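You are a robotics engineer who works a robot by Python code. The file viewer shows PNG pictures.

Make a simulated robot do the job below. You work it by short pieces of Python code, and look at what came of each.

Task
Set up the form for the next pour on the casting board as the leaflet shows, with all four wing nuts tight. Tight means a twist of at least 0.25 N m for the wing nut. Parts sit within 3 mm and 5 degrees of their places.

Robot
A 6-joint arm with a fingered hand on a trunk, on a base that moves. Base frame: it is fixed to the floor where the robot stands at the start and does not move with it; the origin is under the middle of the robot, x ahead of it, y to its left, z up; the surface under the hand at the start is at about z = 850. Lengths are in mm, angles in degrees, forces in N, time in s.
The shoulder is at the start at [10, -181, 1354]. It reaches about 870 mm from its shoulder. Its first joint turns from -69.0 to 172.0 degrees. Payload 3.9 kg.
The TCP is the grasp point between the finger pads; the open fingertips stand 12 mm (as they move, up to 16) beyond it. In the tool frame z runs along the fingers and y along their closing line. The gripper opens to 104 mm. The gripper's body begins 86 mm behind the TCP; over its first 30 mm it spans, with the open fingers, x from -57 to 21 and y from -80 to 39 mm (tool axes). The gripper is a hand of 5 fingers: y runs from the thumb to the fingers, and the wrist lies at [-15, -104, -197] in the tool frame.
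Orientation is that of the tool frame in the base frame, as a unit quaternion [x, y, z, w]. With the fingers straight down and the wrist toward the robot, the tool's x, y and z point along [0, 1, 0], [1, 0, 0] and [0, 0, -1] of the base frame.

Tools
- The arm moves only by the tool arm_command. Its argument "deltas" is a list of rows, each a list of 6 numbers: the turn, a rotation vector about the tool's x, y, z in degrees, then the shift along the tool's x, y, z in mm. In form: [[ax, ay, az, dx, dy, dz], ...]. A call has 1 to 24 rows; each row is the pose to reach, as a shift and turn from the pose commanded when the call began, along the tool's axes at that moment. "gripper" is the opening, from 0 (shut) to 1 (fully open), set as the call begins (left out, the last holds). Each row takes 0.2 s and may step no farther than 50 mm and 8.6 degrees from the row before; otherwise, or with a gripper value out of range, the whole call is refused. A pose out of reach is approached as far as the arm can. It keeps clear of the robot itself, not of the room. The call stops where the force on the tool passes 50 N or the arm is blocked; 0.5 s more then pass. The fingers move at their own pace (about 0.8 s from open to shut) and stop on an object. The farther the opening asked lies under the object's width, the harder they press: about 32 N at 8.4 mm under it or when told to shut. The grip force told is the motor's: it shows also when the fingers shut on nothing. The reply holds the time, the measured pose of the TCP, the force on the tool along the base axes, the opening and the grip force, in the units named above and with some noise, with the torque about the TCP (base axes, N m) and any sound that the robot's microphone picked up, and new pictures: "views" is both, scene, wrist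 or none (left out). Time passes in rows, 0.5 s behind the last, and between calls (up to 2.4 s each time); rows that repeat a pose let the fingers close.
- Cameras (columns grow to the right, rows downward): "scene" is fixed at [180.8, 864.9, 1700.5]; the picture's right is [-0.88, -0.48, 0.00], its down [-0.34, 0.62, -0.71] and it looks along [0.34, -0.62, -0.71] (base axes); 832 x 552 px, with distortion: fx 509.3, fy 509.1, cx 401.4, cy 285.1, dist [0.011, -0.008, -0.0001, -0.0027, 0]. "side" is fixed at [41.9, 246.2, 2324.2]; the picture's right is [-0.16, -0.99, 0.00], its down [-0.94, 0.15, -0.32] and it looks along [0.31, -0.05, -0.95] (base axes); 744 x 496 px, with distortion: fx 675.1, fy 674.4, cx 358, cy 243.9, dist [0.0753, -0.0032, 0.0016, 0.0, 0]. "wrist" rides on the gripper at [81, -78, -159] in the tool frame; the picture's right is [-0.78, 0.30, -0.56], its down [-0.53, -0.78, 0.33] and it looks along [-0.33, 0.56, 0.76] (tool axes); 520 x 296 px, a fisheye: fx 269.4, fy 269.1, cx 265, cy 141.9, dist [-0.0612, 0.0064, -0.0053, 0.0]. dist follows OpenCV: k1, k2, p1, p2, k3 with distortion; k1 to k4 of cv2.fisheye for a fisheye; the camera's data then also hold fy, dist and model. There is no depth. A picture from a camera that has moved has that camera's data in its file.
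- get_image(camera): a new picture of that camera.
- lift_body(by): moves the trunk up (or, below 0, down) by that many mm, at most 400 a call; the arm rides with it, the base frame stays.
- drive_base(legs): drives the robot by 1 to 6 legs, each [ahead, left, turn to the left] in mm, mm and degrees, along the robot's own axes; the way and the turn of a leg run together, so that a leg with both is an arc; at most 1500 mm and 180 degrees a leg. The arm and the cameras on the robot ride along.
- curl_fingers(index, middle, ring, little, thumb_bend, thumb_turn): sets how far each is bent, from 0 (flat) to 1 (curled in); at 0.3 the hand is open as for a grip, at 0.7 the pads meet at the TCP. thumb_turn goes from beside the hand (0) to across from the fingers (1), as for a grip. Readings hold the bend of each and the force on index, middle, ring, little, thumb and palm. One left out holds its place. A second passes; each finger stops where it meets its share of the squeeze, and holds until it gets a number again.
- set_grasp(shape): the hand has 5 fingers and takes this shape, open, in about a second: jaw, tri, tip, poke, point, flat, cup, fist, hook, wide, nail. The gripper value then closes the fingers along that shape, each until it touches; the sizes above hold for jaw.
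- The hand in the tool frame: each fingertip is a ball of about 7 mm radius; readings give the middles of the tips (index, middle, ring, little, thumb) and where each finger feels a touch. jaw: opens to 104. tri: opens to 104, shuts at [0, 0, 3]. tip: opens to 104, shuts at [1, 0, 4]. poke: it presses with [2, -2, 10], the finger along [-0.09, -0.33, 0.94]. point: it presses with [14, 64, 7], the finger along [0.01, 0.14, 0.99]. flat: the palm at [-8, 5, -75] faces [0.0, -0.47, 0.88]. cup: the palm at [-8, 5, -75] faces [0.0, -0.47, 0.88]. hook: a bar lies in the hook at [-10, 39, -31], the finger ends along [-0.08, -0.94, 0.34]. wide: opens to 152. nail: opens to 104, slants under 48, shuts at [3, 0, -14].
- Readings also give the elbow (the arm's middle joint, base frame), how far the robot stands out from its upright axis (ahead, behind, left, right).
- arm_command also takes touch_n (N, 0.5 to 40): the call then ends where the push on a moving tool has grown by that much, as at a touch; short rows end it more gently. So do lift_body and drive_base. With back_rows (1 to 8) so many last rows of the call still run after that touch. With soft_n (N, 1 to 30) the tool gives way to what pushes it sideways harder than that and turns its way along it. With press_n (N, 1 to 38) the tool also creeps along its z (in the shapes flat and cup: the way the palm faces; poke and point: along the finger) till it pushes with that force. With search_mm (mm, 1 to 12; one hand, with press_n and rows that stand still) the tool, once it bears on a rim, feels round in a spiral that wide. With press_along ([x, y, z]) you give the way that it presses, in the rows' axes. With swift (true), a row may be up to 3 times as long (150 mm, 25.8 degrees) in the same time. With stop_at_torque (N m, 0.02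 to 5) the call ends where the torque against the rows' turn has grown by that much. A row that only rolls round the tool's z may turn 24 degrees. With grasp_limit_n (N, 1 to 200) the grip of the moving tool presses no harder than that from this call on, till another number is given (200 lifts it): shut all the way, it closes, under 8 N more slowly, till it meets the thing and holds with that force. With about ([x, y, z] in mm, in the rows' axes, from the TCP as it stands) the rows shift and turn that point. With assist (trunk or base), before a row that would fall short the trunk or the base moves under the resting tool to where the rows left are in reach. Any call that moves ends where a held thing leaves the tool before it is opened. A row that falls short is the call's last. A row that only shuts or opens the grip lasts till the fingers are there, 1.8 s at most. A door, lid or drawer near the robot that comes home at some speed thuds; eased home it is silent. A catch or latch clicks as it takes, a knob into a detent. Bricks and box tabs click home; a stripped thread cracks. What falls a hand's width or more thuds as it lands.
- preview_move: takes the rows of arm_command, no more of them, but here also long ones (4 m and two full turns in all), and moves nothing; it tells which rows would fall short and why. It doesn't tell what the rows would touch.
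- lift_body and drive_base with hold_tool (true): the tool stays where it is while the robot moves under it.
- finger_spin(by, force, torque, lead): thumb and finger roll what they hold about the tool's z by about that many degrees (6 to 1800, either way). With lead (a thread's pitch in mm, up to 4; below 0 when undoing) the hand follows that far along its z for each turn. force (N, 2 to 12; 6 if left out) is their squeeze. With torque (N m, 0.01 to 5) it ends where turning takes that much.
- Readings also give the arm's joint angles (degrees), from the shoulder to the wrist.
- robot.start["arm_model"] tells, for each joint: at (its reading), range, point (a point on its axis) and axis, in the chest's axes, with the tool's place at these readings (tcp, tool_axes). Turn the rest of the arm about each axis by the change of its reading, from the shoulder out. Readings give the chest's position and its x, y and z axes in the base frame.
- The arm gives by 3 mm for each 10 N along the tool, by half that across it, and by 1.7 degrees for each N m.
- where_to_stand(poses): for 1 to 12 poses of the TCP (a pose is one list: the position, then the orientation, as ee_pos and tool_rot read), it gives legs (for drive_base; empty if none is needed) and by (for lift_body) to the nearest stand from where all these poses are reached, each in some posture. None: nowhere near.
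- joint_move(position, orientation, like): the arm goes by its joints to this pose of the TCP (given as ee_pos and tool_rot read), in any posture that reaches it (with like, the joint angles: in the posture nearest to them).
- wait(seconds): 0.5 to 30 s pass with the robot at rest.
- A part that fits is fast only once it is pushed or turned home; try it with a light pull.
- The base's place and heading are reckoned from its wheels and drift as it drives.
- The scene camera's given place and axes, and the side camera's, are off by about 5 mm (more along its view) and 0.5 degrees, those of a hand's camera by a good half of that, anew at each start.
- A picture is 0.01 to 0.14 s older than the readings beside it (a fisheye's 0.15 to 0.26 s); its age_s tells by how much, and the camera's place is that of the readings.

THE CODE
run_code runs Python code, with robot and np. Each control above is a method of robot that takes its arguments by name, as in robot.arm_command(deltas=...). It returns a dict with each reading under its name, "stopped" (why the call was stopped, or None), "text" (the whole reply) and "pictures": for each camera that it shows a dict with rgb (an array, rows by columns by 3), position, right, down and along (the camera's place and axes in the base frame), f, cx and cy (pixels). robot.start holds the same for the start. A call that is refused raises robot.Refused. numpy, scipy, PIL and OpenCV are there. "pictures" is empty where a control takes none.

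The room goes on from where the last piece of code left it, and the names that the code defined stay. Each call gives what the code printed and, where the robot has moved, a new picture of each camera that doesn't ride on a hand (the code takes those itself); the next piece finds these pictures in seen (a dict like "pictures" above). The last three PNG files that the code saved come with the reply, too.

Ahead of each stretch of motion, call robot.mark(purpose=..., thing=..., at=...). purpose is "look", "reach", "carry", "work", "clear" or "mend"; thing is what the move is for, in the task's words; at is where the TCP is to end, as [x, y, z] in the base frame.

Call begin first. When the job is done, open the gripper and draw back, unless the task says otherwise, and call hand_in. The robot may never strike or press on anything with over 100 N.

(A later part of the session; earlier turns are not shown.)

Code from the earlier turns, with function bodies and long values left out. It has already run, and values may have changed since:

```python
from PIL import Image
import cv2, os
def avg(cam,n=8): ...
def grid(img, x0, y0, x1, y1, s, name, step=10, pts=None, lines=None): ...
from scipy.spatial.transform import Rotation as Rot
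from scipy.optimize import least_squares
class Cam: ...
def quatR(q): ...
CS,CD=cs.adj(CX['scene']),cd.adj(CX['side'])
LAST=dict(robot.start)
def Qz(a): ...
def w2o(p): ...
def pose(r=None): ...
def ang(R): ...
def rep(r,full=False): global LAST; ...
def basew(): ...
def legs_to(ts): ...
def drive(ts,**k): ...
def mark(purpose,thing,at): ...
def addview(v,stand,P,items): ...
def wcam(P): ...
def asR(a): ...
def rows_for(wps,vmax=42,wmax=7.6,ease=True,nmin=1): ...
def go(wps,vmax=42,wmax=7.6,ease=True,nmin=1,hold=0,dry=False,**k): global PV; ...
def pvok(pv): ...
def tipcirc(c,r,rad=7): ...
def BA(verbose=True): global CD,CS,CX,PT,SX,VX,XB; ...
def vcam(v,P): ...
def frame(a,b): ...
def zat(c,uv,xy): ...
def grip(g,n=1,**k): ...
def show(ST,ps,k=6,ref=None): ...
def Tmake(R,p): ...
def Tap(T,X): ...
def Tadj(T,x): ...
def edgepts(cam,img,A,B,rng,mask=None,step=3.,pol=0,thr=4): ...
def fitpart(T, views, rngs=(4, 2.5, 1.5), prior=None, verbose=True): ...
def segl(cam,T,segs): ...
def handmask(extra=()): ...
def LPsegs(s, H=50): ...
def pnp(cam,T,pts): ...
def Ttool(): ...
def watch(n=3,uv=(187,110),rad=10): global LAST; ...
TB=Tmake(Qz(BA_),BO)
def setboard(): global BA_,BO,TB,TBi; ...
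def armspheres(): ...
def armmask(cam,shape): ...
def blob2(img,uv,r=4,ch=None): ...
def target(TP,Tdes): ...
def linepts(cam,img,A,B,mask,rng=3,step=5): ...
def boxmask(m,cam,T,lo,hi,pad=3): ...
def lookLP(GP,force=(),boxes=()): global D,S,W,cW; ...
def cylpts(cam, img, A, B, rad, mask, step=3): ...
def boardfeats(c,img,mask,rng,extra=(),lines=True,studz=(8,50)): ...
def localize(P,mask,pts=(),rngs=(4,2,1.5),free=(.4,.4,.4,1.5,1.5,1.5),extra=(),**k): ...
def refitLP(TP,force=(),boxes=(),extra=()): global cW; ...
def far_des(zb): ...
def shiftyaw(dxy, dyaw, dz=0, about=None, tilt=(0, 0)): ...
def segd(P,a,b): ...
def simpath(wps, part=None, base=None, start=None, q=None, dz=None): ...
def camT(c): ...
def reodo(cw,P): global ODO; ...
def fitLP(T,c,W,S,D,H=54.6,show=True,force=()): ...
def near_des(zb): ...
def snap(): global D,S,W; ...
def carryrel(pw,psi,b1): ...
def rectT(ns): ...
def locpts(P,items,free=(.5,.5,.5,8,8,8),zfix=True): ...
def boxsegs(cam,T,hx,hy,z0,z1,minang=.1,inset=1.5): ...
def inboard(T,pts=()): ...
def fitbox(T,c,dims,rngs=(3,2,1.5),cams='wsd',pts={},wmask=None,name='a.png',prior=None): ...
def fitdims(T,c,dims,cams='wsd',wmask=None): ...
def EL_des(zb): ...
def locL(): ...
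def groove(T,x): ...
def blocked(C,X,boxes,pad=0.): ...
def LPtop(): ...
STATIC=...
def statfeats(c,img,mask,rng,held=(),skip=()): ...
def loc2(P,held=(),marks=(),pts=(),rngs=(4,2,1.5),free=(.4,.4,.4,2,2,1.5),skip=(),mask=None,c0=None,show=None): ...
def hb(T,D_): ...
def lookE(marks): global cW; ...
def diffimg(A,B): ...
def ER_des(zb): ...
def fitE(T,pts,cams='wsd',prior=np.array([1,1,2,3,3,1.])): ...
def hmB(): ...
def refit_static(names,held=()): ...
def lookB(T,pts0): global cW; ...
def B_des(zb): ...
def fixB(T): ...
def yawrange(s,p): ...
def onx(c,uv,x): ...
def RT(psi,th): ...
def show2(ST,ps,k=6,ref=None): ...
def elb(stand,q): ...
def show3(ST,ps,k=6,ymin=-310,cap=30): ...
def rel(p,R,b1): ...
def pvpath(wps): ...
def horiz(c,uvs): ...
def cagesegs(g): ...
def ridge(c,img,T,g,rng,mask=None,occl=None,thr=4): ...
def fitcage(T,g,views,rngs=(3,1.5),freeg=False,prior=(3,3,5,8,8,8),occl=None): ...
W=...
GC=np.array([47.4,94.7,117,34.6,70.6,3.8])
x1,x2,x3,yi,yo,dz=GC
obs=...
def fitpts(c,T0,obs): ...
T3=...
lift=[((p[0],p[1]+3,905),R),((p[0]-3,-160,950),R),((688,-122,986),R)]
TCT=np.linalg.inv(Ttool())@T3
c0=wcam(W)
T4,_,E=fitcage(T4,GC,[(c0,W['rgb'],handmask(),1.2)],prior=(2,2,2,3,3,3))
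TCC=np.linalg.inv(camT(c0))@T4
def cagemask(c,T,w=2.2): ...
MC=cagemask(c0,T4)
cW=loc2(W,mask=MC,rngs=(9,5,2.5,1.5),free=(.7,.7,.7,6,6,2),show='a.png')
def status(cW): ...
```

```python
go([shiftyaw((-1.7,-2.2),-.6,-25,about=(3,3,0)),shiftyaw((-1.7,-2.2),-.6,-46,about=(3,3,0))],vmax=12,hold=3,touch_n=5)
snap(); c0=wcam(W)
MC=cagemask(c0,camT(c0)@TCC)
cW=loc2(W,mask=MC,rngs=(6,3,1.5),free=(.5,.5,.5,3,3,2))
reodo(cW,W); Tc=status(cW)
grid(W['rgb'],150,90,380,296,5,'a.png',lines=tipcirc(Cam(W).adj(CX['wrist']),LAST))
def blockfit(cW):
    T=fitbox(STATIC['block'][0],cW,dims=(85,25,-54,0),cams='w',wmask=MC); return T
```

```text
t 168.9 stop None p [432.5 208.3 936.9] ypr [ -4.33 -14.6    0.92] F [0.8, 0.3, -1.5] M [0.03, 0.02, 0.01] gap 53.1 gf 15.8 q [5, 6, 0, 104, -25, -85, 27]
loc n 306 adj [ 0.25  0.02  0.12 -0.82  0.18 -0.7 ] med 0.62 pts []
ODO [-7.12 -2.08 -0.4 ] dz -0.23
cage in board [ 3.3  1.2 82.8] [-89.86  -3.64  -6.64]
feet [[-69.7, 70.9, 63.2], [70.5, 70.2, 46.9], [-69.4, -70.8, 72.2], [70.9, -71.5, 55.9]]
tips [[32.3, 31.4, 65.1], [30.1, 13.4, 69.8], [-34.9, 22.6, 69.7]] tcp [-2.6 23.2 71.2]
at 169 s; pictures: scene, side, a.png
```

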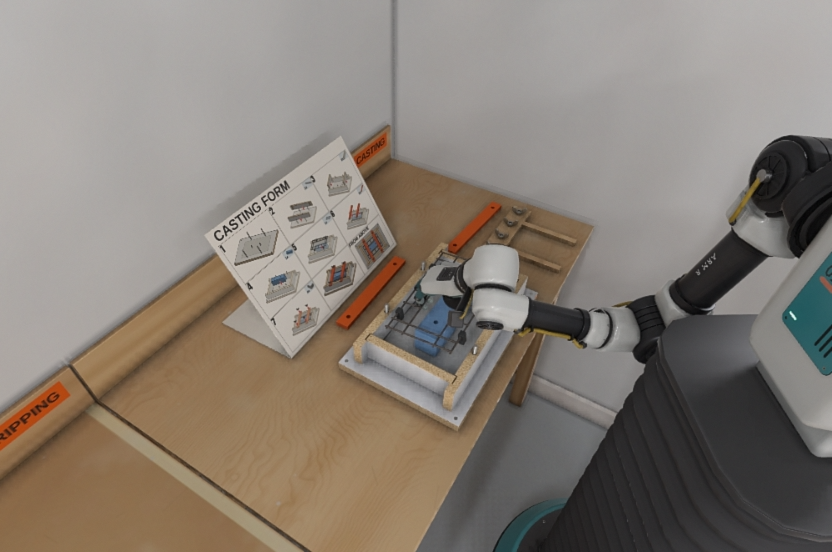

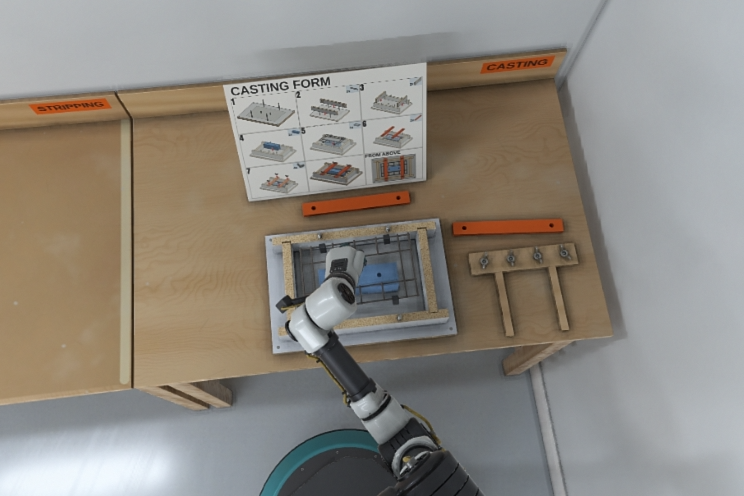

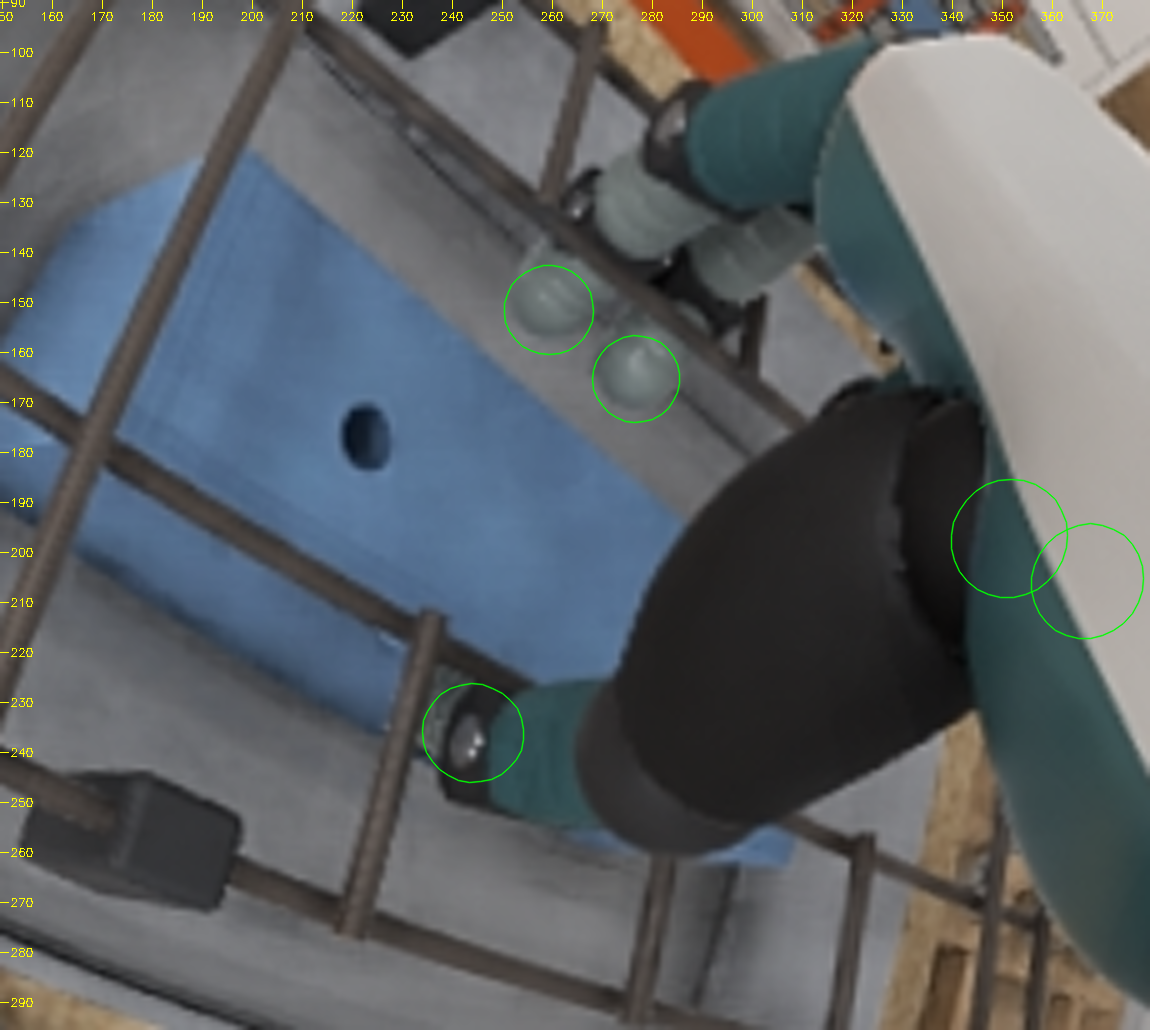

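```python
print(W.keys()); 
ws=[]
for i in range(12):
    r=robot.get_image(camera='wrist'); P=r['pictures']['wrist']
    if 'ee_pos' in r: ws.append(np.linalg.inv(Tmake(quatR(r['tool_rot']),r['ee_pos']))@camT(Cam(P).adj(CX['wrist'])))
print(len(ws), r.keys())
if ws: print(np.mean(ws,0).round(3),np.std(ws,0)[:3,3].round(2))
```

```text
dict_keys(['position', 'right', 'down', 'along', 'f', 'cx', 'cy', 'fy', 'dist', 'model', 'age_s', 'rgb', 'std'])
0 dict_keys(['stopped', 'text', 'taken', 'pictures'])
at 169 s; pictures: none, as the robot has not moved
```

```python
P0=robot.start['pictures']['wrist']; T0_=Tmake(quatR(robot.start['tool_rot']),robot.start['ee_pos'])
print((np.linalg.inv(T0_)@camT(Cam(P0))).round(3))
TWC=np.linalg.inv(T0_)@camT(Cam(P0).adj(CX['wrist'])); print(TWC.round(3),CX['wrist'])
def toolfrom(cW): return camT(cW)@np.linalg.inv(TWC)
Tb=TBi@toolfrom(cW); tp=np.array(LAST['fingertips'])[[0,1,4]]
print('tips',Tap(Tb,tp).round(1).tolist(),'tcp',Tb[:3,3].round(1))
print('cage in tool',(TWC@TCC)[:3,3].round(1), 'touch in cage',Tap(np.linalg.inv(TWC@TCC),np.array([t for t in LAST['touch'] if t])).round(1))
h=blob2(W['rgb'],(223,177),9); print(h,Tap(TBi,cW.onz(h,920.5)))
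for uv in [(205,124.5),(240,152.5),(275,183),(170,182.5),(200,200)]: print(uv,Tap(TBi,cW.onz(uv,920.5)).round(1))
ct=Cam(W).adj(CX['wrist'])
for uv,x in [((261.5,149),7.3),((278,162.5),-8.8)]:
    o=TWC[:3,3]; d=TWC[:3,:3]@(ct.R@ct.ray(uv)); print('visual tip',(o+d*(x-o[0])/d[0]).round(1),(o+d*(3.3-o[2])/d[2]).round(1))
```

```text
[[  -0.78   -0.54   -0.34   82.75]
 [   0.29   -0.78    0.56  -78.35]
 [  -0.56    0.33    0.76 -159.95]
 [   0.      0.      0.      1.  ]]
[[  -0.78   -0.53   -0.34   81.95]
 [   0.29   -0.78    0.56  -78.11]
 [  -0.56    0.34    0.76 -161.93]
 [   0.      0.      0.      1.  ]] [-0.28 -0.07 -0.31  1.8  -0.42 -1.1 ]
tips [[33.8, 30.2, 63.8], [31.7, 12.2, 68.5], [-33.3, 21.4, 69.0]] tcp [-1.  22.  70.1]
cage in tool [-23.2   4.7  -7.1] touch in cage [[-32.4  34.    0.9]
 [-12.6  33.2   0.2]
 [-26.6 -38.3   0.5]]
[222.55 177.04] [ 0.24 47.18 54.77]
(205, 124.5) [25.1 78.3 54.8]
(240, 152.5) [26.5 41.  54.8]
(275, 183) [25.7 -5.1 54.8]
(170, 182.5) [-25.7  82.1  54.8]
(200, 200) [-24.2  57.   54.8]
visual tip [ 7.3 40.5  8.5] [ 9.6 36.9  3.3]
visual tip [-8.8 35.3  4.1] [-8.4 34.8  3.3]
at 169 s; pictures: none, as the robot has not moved
```

```python
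go([shiftyaw((-.3,0),0,-45.5)],vmax=2.6,ease=False,touch_n=4)
print(LAST['fingertips'],LAST['touch'],LAST['finger forces'])
snap(); c0=wcam(W)
MC=cagemask(c0,camT(c0)@TCC)
cW=loc2(W,mask=MC,rngs=(6,3,1.5),free=(.5,.5,.5,3,3,2))
reodo(cW,W); Tc=status(cW)
grid(W['rgb'],0,0,520,296,3,'a.png',step=20,lines=[cW.proj(Tap(camT(cW)@TCC,s[0]+(s[1]-s[0])*np.linspace(0,1,5)[:,None])) for s in cagesegs(GC)])
```

```text
t 173.6 stop None p [431.4 210.8 892.4] ypr [ -4.45 -14.67   1.03] F [-1.8, -0.1, -0.5] M [0.02, 0.02, -0.01] gap 52.6 gf 16.0 q [4, 5, 0, 98, -26, -77, 30]
[[9.6, 34.3, 4.9], [-9.0, 31.5, 4.4], [-24.8, -3.5, -66.1], [-36.3, -4.9, -69.9], [-0.9, -32.3, 1.6]] [[9.8, 37.3, -11.9], [-9.3, 36.6, -6.0], None, None, [0.1, -35.1, -16.8]] [10.8, 5.1, 0.0, 0.1, 17.4, 0.1]
loc n 236 adj [-0.06 -0.11 -0.11 -0.75  0.47  0.88] med 0.52 pts []
ODO [-6.98 -2.42 -0.45] dz -0.98
cage in board [ 3.3  2.3 37.9] [-89.85  -3.57  -6.3 ]
feet [[-69.6, 72.0, 17.9], [70.7, 71.4, 2.4], [-69.3, -69.8, 26.7], [71.1, -70.4, 11.3]]
tips [[32.4, 32.1, 19.5], [29.2, 14.3, 24.7], [-34.4, 24.3, 25.3]] tcp [-2.1 24.8 26.7]
at 174 s; pictures: scene, side, a.png
```

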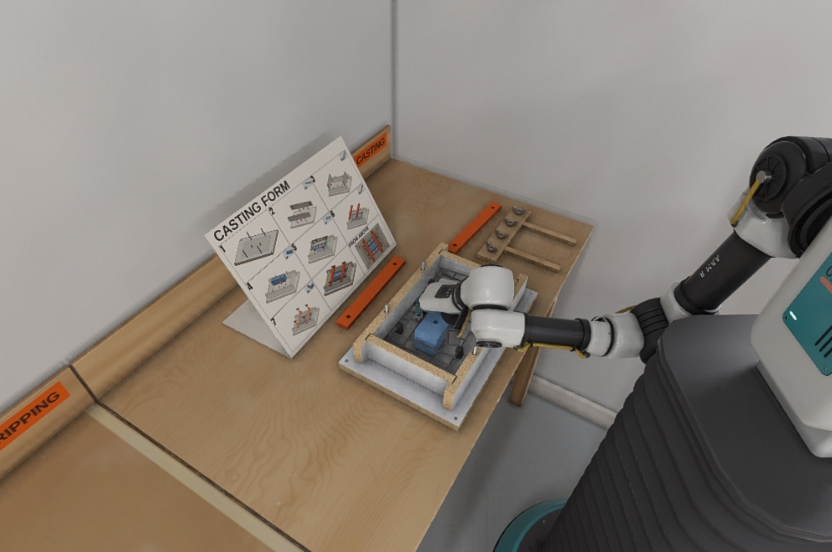

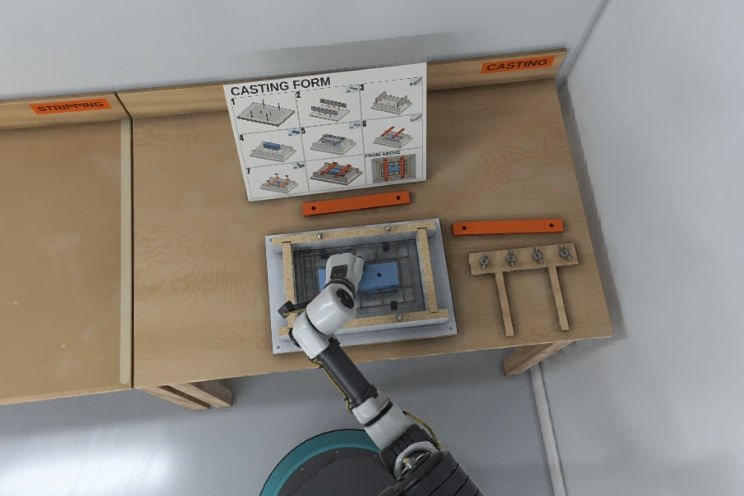

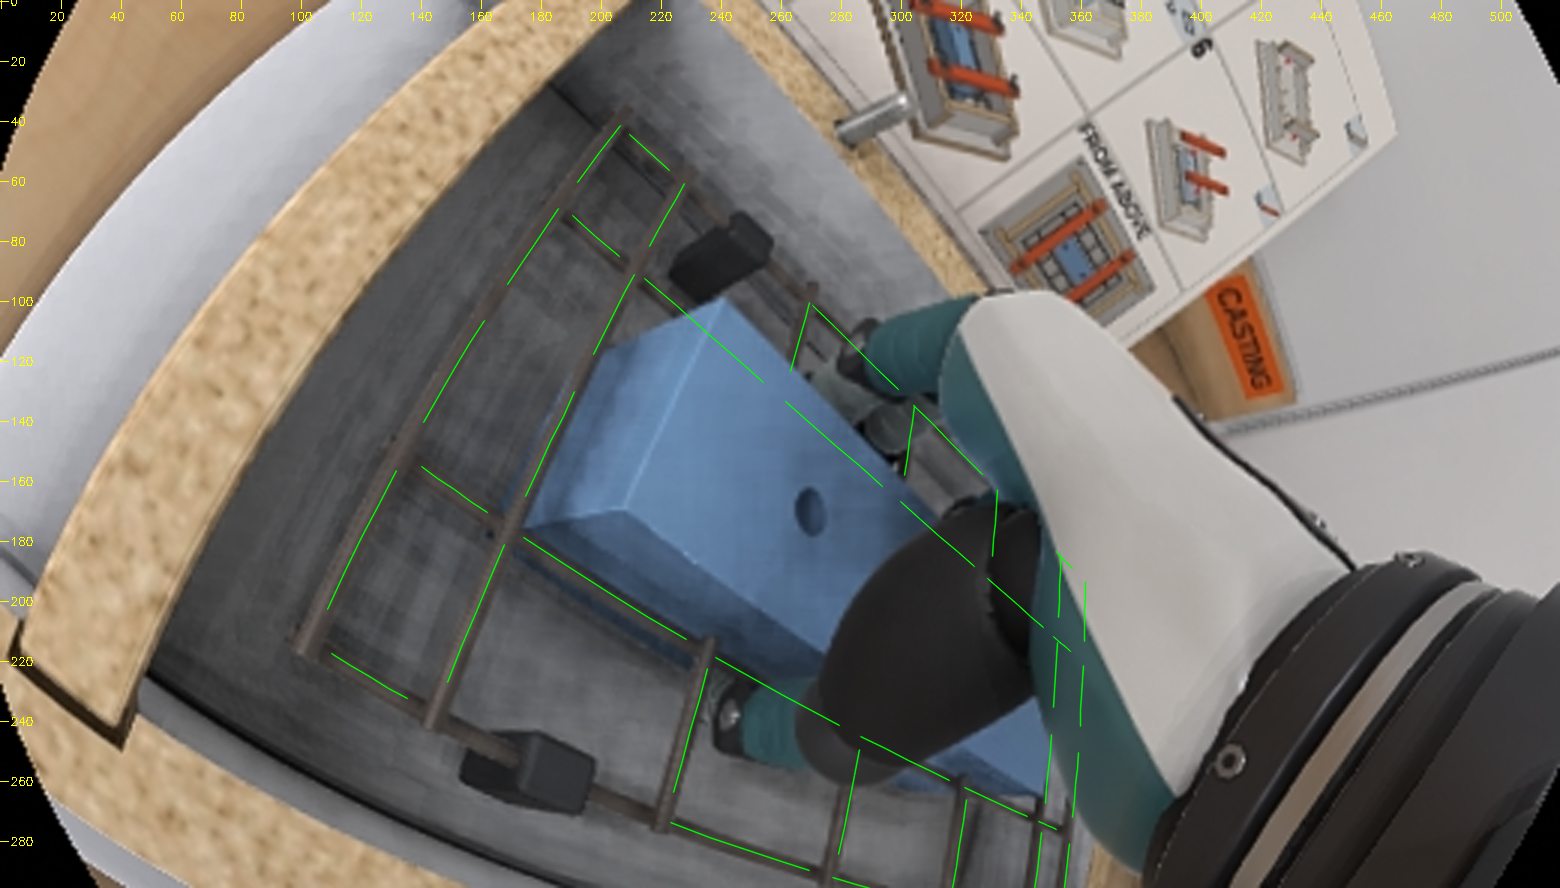

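```python
for g in (61,68,77):
    grip(g/104,1)
snap(); c0=wcam(W)
Tn=TB@Tmake(Qz(-90),[0,0,23.5])
cW=loc2(W,mask=cagemask(c0,Tn,4),rngs=(6,3,1.5),free=(.5,.5,.5,3,3,2))
grid(W['rgb'],0,0,520,296,3,'a.png',step=20,lines=[cW.proj(Tap(Tn,s[0]+(s[1]-s[0])*np.linspace(0,1,5)[:,None])) for s in cagesegs(GC)])
g=np.clip((W['rgb']/255.)**.8*1.7,0,1); Image.fromarray((g*255).astype(np.uint8)).resize((1560,888),Image.BICUBIC).save('w.png')
```

```text
t 174.8 stop None p [433.1 208.6 891.9] ypr [ -4.44 -14.92   1.13] F [-0.3, -0.4, -1.9] M [0.04, -0.01, 0.0] gap 59.7 gf 0.0 q [4, 5, 0, 97, -27, -77, 30]
[[7.7, 38.5, 4.0], [-8.5, 37.5, 2.9], [-24.8, -3.5, -66.1], [-36.3, -4.9, -69.9], [-0.1, -37.0, 2.8]] [0.7, 1.0, 0.0, 0.0, 1.1, 0.0]
t 175.8 stop None p [433.5 210.8 891.6] ypr [ -4.44 -14.92   1.13] F [0.3, 0.7, -0.1] M [0.0, 0.0, 0.0] gap 71.7 gf 1.9 q [4, 5, 0, 98, -27, -77, 30]
[[8.8, 41.6, 4.0], [-8.5, 42.8, 4.0], [-24.8, -6.9, -55.9], [-35.6, -7.4, -62.9], [-1.5, -42.7, 3.2]] [0.3, 0.5, 0.0, 0.1, 0.1, 0.0]
t 176.8 stop None p [433.2 210.7 891.5] ypr [ -4.44 -14.92   1.13] F [0.5, 0.1, 0.6] M [0.02, -0.01, 0.03] gap 75.3 gf 0.1 q [4, 5, 0, 98, -27, -77, 30]
[[8.6, 45.0, 3.0], [-8.0, 45.0, 3.6], [-24.8, -6.9, -55.9], [-36.8, -8.2, -62.8], [-0.7, -45.9, 3.0]] [0.1, 0.0, 0.1, 0.0, 0.1, 0.0]
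loc n 238 adj [-0.12 -0.14 -0.17 -1.99  0.24  1.24] med 0.58 pts []
at 177 s; pictures: scene, side, a.png, w.png
```

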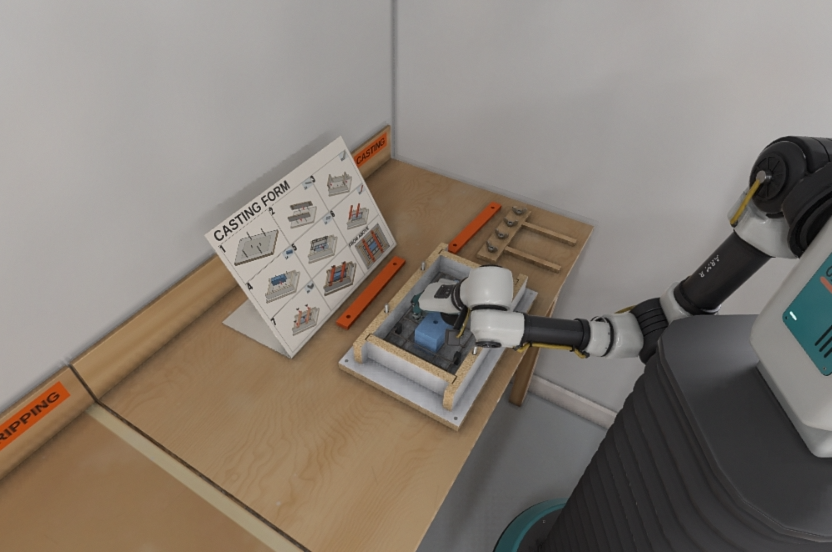

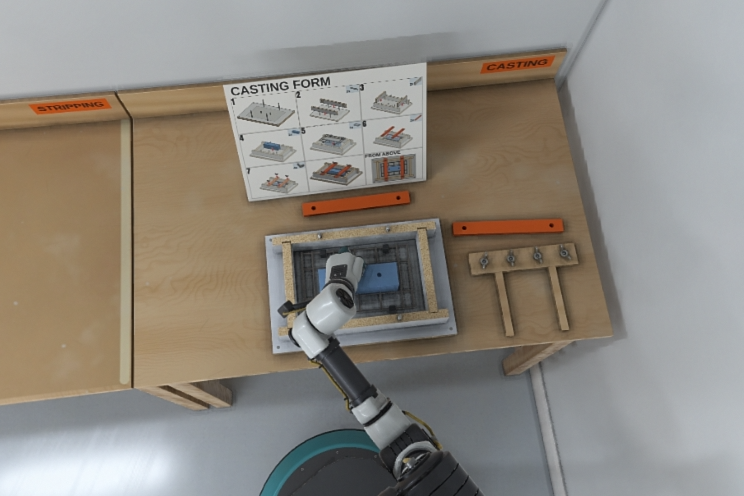

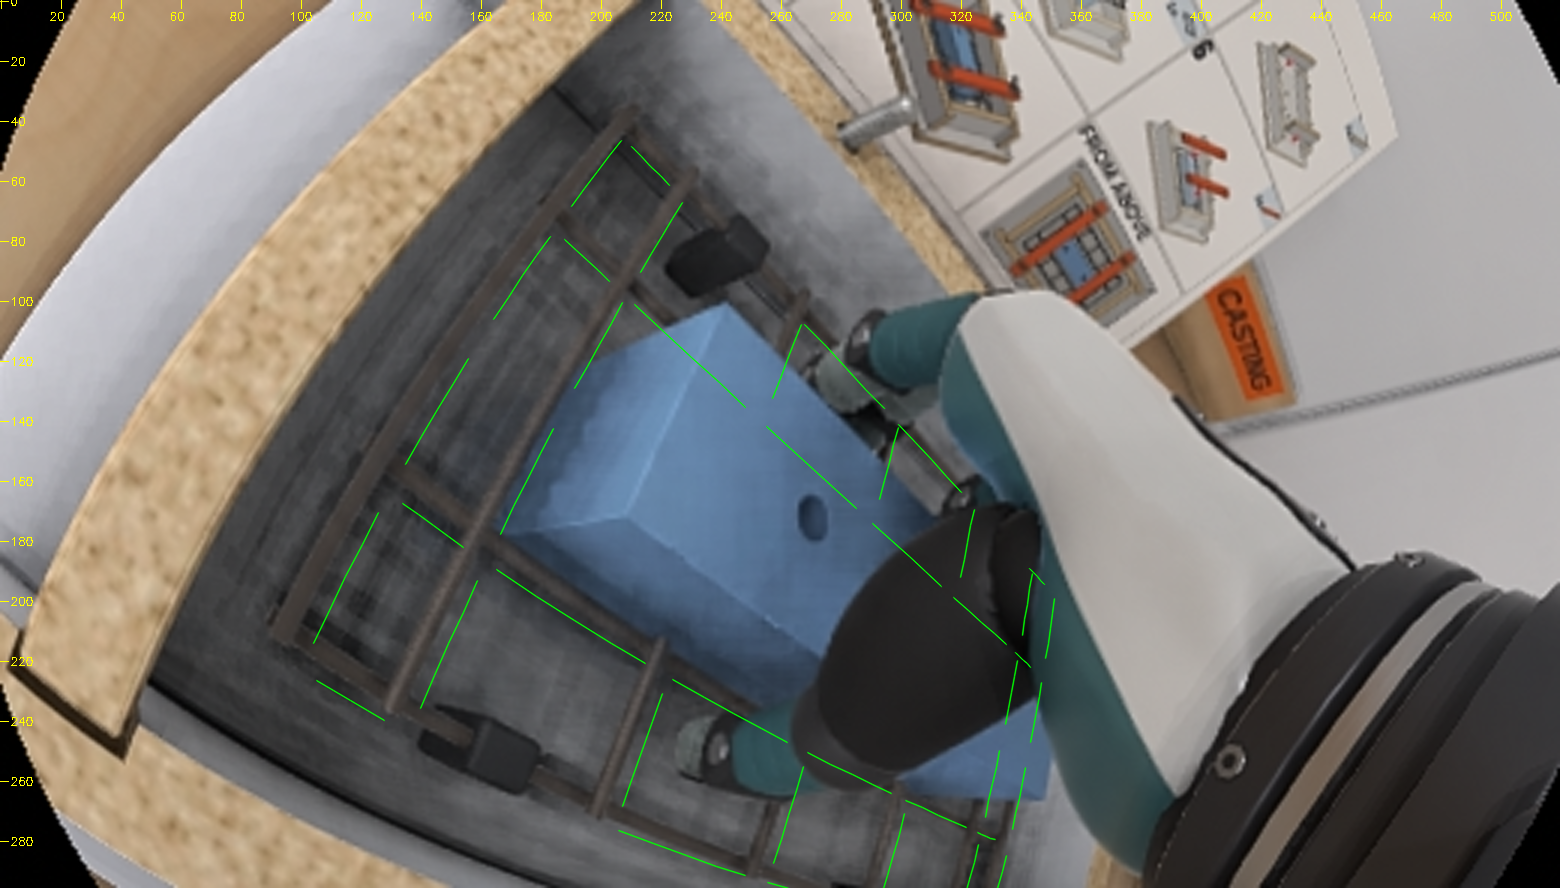

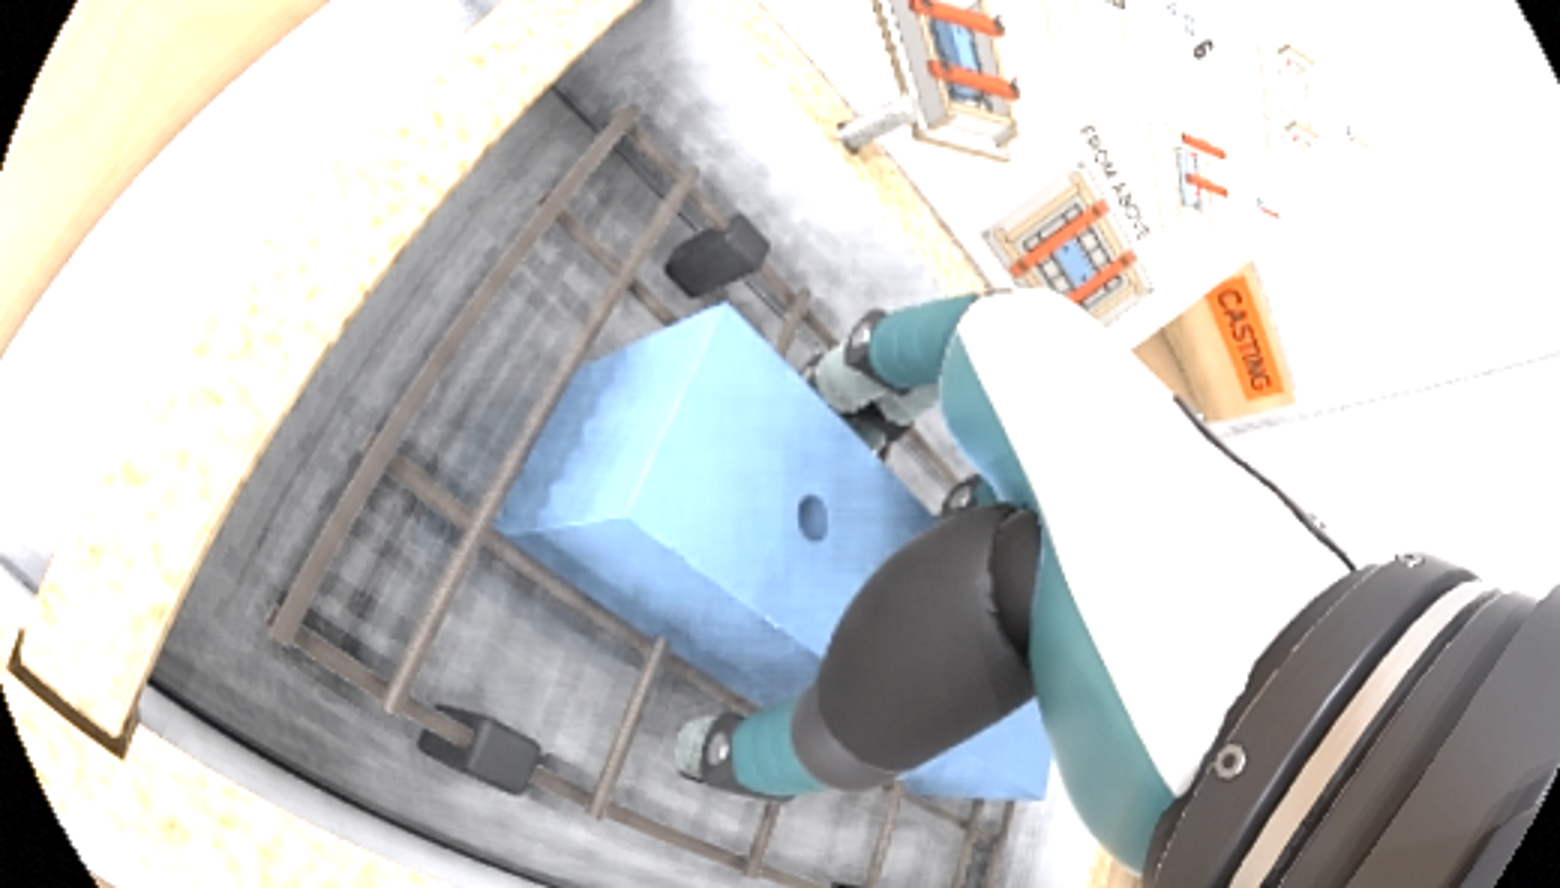

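```python
obs2=[((-x3,yo,dz),(208.5,39)),((-x3,yi,dz),(184.5,69)),((-x3,-yi,dz),(127.5,151.5)),((-x3,-yo,dz),(95.5,210)),((-x2,yo,dz),(229,60)),((-x2,yi,dz),(208.5,92)),((-x2,-yi,dz),(158.5,177)),((-x2,-yo,dz),(131.5,233)),((-x1,yo,dz),(266.5,100)),((-x1,-yi,dz),(219,215.5)),((-x1,-yo,dz),(200,269)),((0,-yo,dz),(251,289))]
def fitflat(c,T0,obs):
    mk=lambda x:T0@Tmake(Qz(x[0]),[x[1],x[2],x[3]])
    s=least_squares(lambda x:np.concatenate([c.proj(Tap(mk(x),np.array(a,float)))-np.array(b) for a,b in obs]+[[x[3]/.5]]),np.zeros(4),loss='soft_l1'); print('res',np.abs(s.fun).mean().round(2)); return mk(s.x)
def inb(T): Tc=TBi@T; print('in board',Tc[:3,3].round(1),Rot.from_matrix(Tc[:3,:3]).as_euler('ZYX',degrees=True).round(2))
T5=fitflat(cW,Tn,obs2); inb(T5); inb(fitpts(cW,Tn,obs2))
S=avg('scene',16); D=avg('side',16)
blk=STATIC['block']
def occ(c,X): return blocked(c.C,X,[],1).any()
T6,_,E=fitcage(T5,GC,[(CD,D['rgb'],armmask(CD,D['rgb'].shape),.6)],prior=(.01,.01,1,4,4,.01),occl=occ); inb(T6)
Tb=TBi@toolfrom(cW); print('tips',Tap(Tb,np.array(LAST['fingertips'])[[0,1,4]]).round(1).tolist(),'tcp',Tb[:3,3].round(1))
print('block hole',Tap(TBi,cW.onz(blob2(W['rgb'],(271,172.5),10),920.5)))
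g=(np.clip((D['rgb']/255.)**.8*1.5,0,1)*255).astype(np.uint8)
grid(g,330,225,440,335,10,'a.png',lines=[CD.proj(Tap(Tn,s)) for s in cagesegs(GC)])
grid(g,330,225,440,335,10,'b.png')
```

```text
res 0.7
in board [ 1.9  2.9 22.2] [-91.07   0.     0.  ]
res 0.5
in board [ 2.1  2.6 22.5] [-91.16  -0.91  -0.02]
n [13] med 0.94 pos [434.1 190.5 887.9] ypr [-94.9  -0.   -0. ] g [ 47.4  94.7 117.   34.6  70.6   3.8]
in board [ 1.5  5.1 22.2] [-91.86  -0.    -0.  ]
tips [[45.1, 30.2, 19.7], [44.8, 14.0, 23.3], [-45.9, 23.2, 21.8]] tcp [-0.  23.7 24.6]
block hole [-0.25 47.7  54.77]
at 177 s; pictures: a.png, b.png
```

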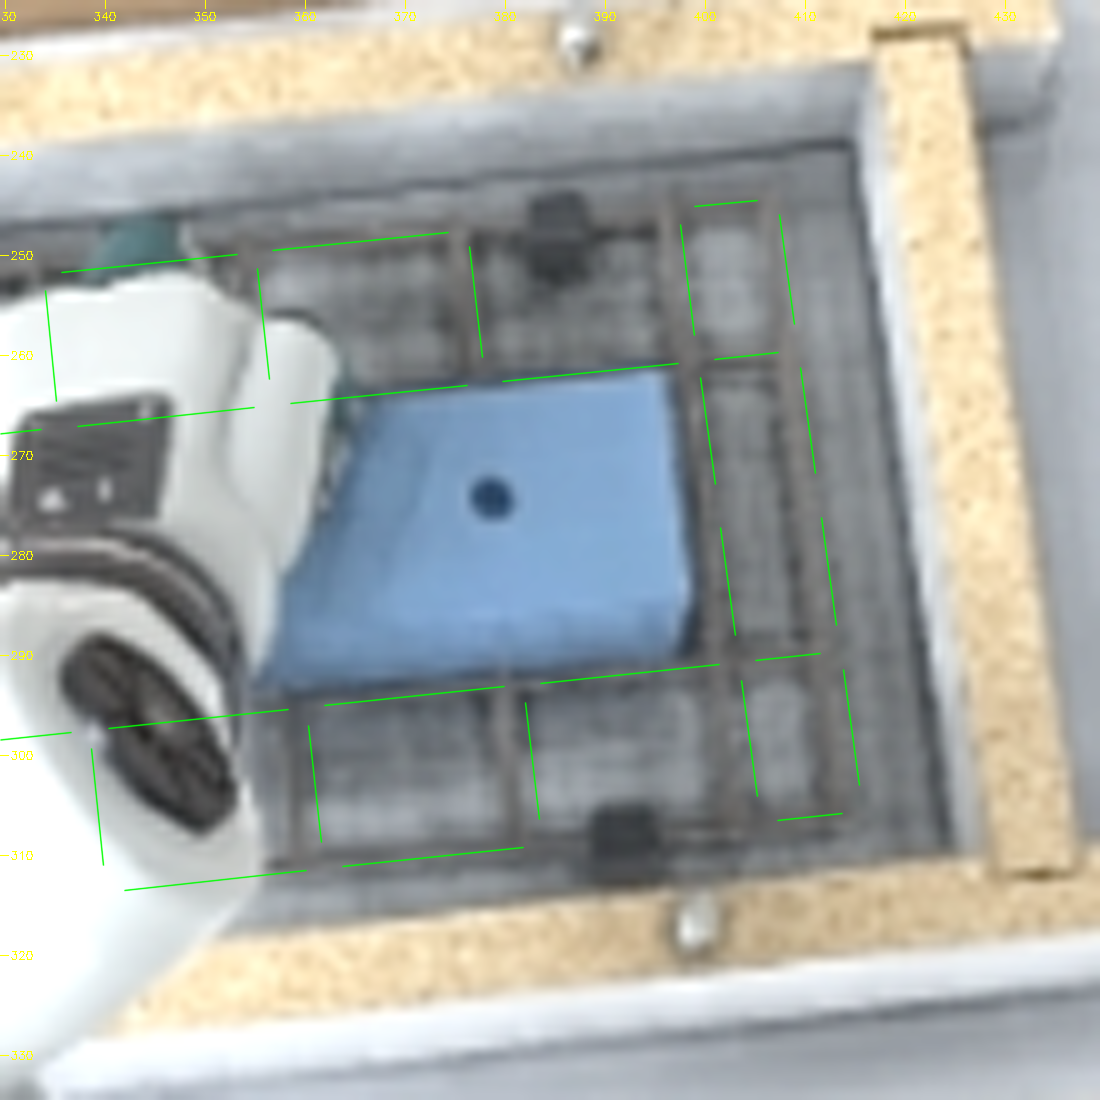

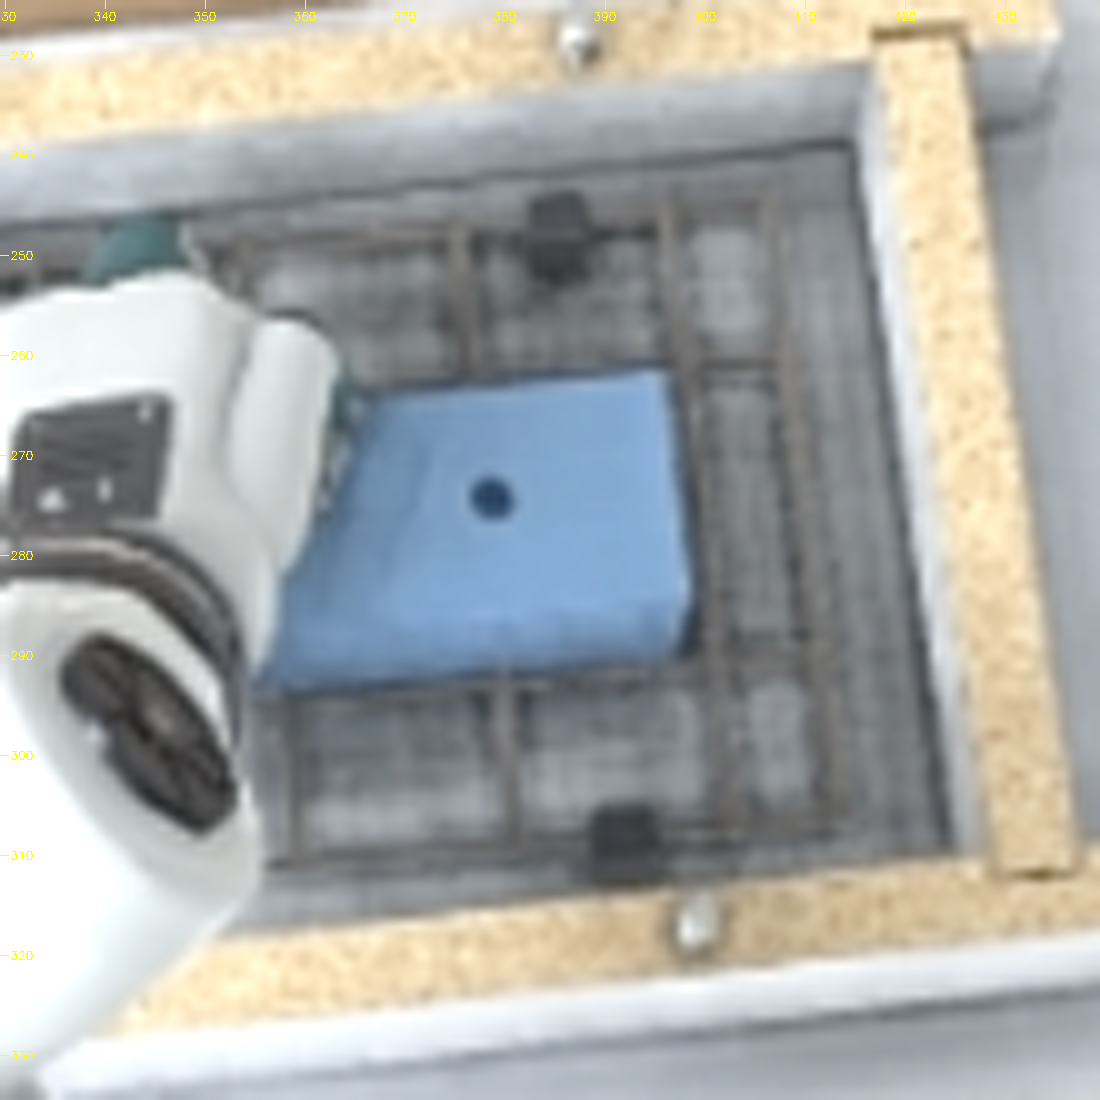

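```python
mark('mend','wire cage',Tap(TB,np.array([-1.5,20,26])))
go([shiftyaw((0,0),0,1.5)],hold=1,gripper=0,grasp_limit_n=4)
print(LAST['fingertips'],LAST['touch'],LAST['finger forces'])
W=avg('wrist',8)
cW=loc2(W,mask=cagemask(wcam(W),T5,4),rngs=(6,3,1.5),free=(.5,.5,.5,3,3,2))
g=(np.clip((W['rgb']/255.)**.8*1.5,0,1)*255).astype(np.uint8)
grid(g,60,20,380,296,4.5,'a.png',pts=[cW.proj(Tap(T5,np.array(a,float))) for a,b in obs2])
```

```text
t 177.7 stop None p [433.4 210.9 891.6] ypr [ -4.44 -14.92   1.13] F [-0.2, -0.4, 0.6] M [-0.02, 0.02, -0.01] gap 65.9 gf 3.7 q [4, 5, 0, 98, -27, -77, 30]
[[9.1, 40.6, 4.1], [-8.0, 42.0, 5.1], [-24.8, -7.1, -56.9], [-35.6, -8.7, -64.0], [-0.4, -41.4, 2.8]] [[9.5, 36.7, -1.6], [-8.8, 35.9, 2.0], None, None, [-0.1, -35.9, -1.0]] [1.6, 1.8, 0.1, 0.0, 3.4, 0.1]
loc n 236 adj [-0.2  -0.14 -0.13 -1.19 -1.12  0.41] med 0.59 pts []
at 178 s; pictures: scene, side, a.png
```

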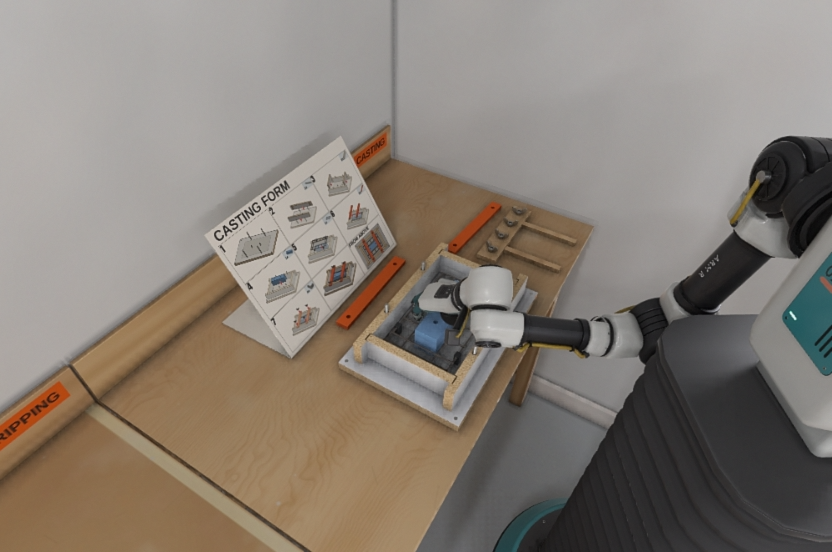

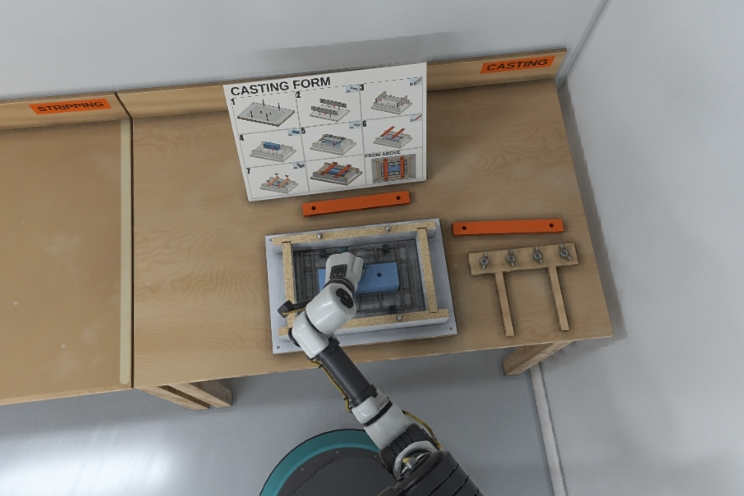

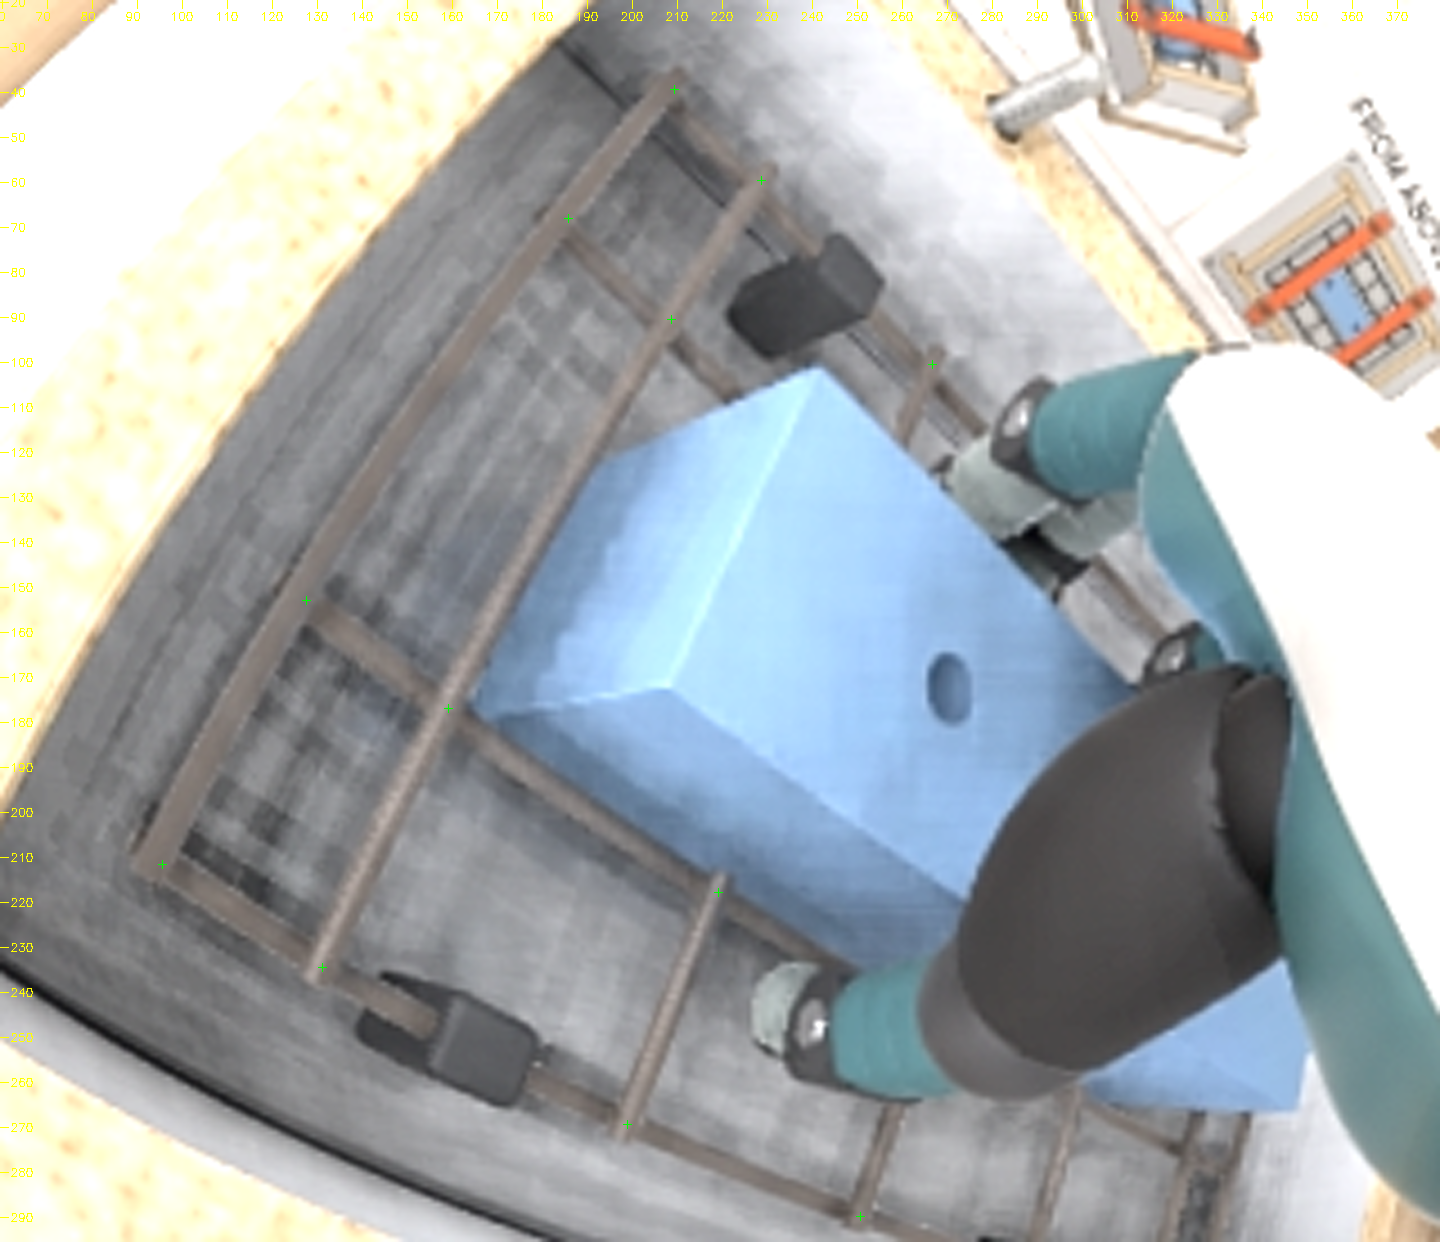

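```python
TCC2=np.linalg.inv(camT(cW))@T5
go([shiftyaw((-1.8,-3.8),1.0,0,about=(1.8,3.5,0))],vmax=1.6,ease=False,hold=2)
print(LAST['touch'],LAST['finger forces'])
W=avg('wrist',8); D=avg('side',16)
cW=loc2(W,mask=cagemask(wcam(W),Tn,4),rngs=(6,3,1.5),free=(.5,.5,.5,3,3,2))
T7=camT(cW)@TCC2; inb(T7)
T6,_,E=fitcage(Tn,GC,[(CD,D['rgb'],armmask(CD,D['rgb'].shape),.6)],prior=(.01,.01,1,4,4,.01),occl=occ); inb(T6)
g=(np.clip((W['rgb']/255.)**.8*1.5,0,1)*255).astype(np.uint8)
grid(g,60,20,380,296,4.5,'a.png',pts=[cW.proj(Tap(T7,np.array(a,float))) for a,b in obs2])
g=(np.clip((D['rgb']/255.)**.8*1.5,0,1)*255).astype(np.uint8)
grid(g,330,225,440,335,10,'b.png',lines=[CD.proj(Tap(Tn,s)) for s in cagesegs(GC)])
```

```text
t 178.9 stop None p [430.8 206.8 892.3] ypr [ -3.84 -14.68   0.96] F [0.3, 0.1, 0.8] M [0.0, -0.01, 0.0] gap 65.3 gf 3.6 q [3, 6, 0, 98, -26, -77, 30]
[[8.3, 36.6, -2.2], [-8.9, 35.7, 1.7], None, None, [0.6, -35.7, -0.4]] [2.0, 2.4, 0.1, 0.0, 4.1, 0.1]
loc n 245 adj [-0.03  0.    0.12 -0.08 -0.18  0.68] med 0.6 pts []
in board [-0.3 -1.1 22.4] [-90.49  -0.04  -0.3 ]
n [15] med 0.54 pos [434.  189.1 889.2] ypr [-92.65  -0.    -0.  ] g [ 47.4  94.7 117.   34.6  70.6   3.8]
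in board [ 1.5  3.8 23.5] [-89.61  -0.    -0.  ]
at 179 s; pictures: scene, side, a.png, b.png
```

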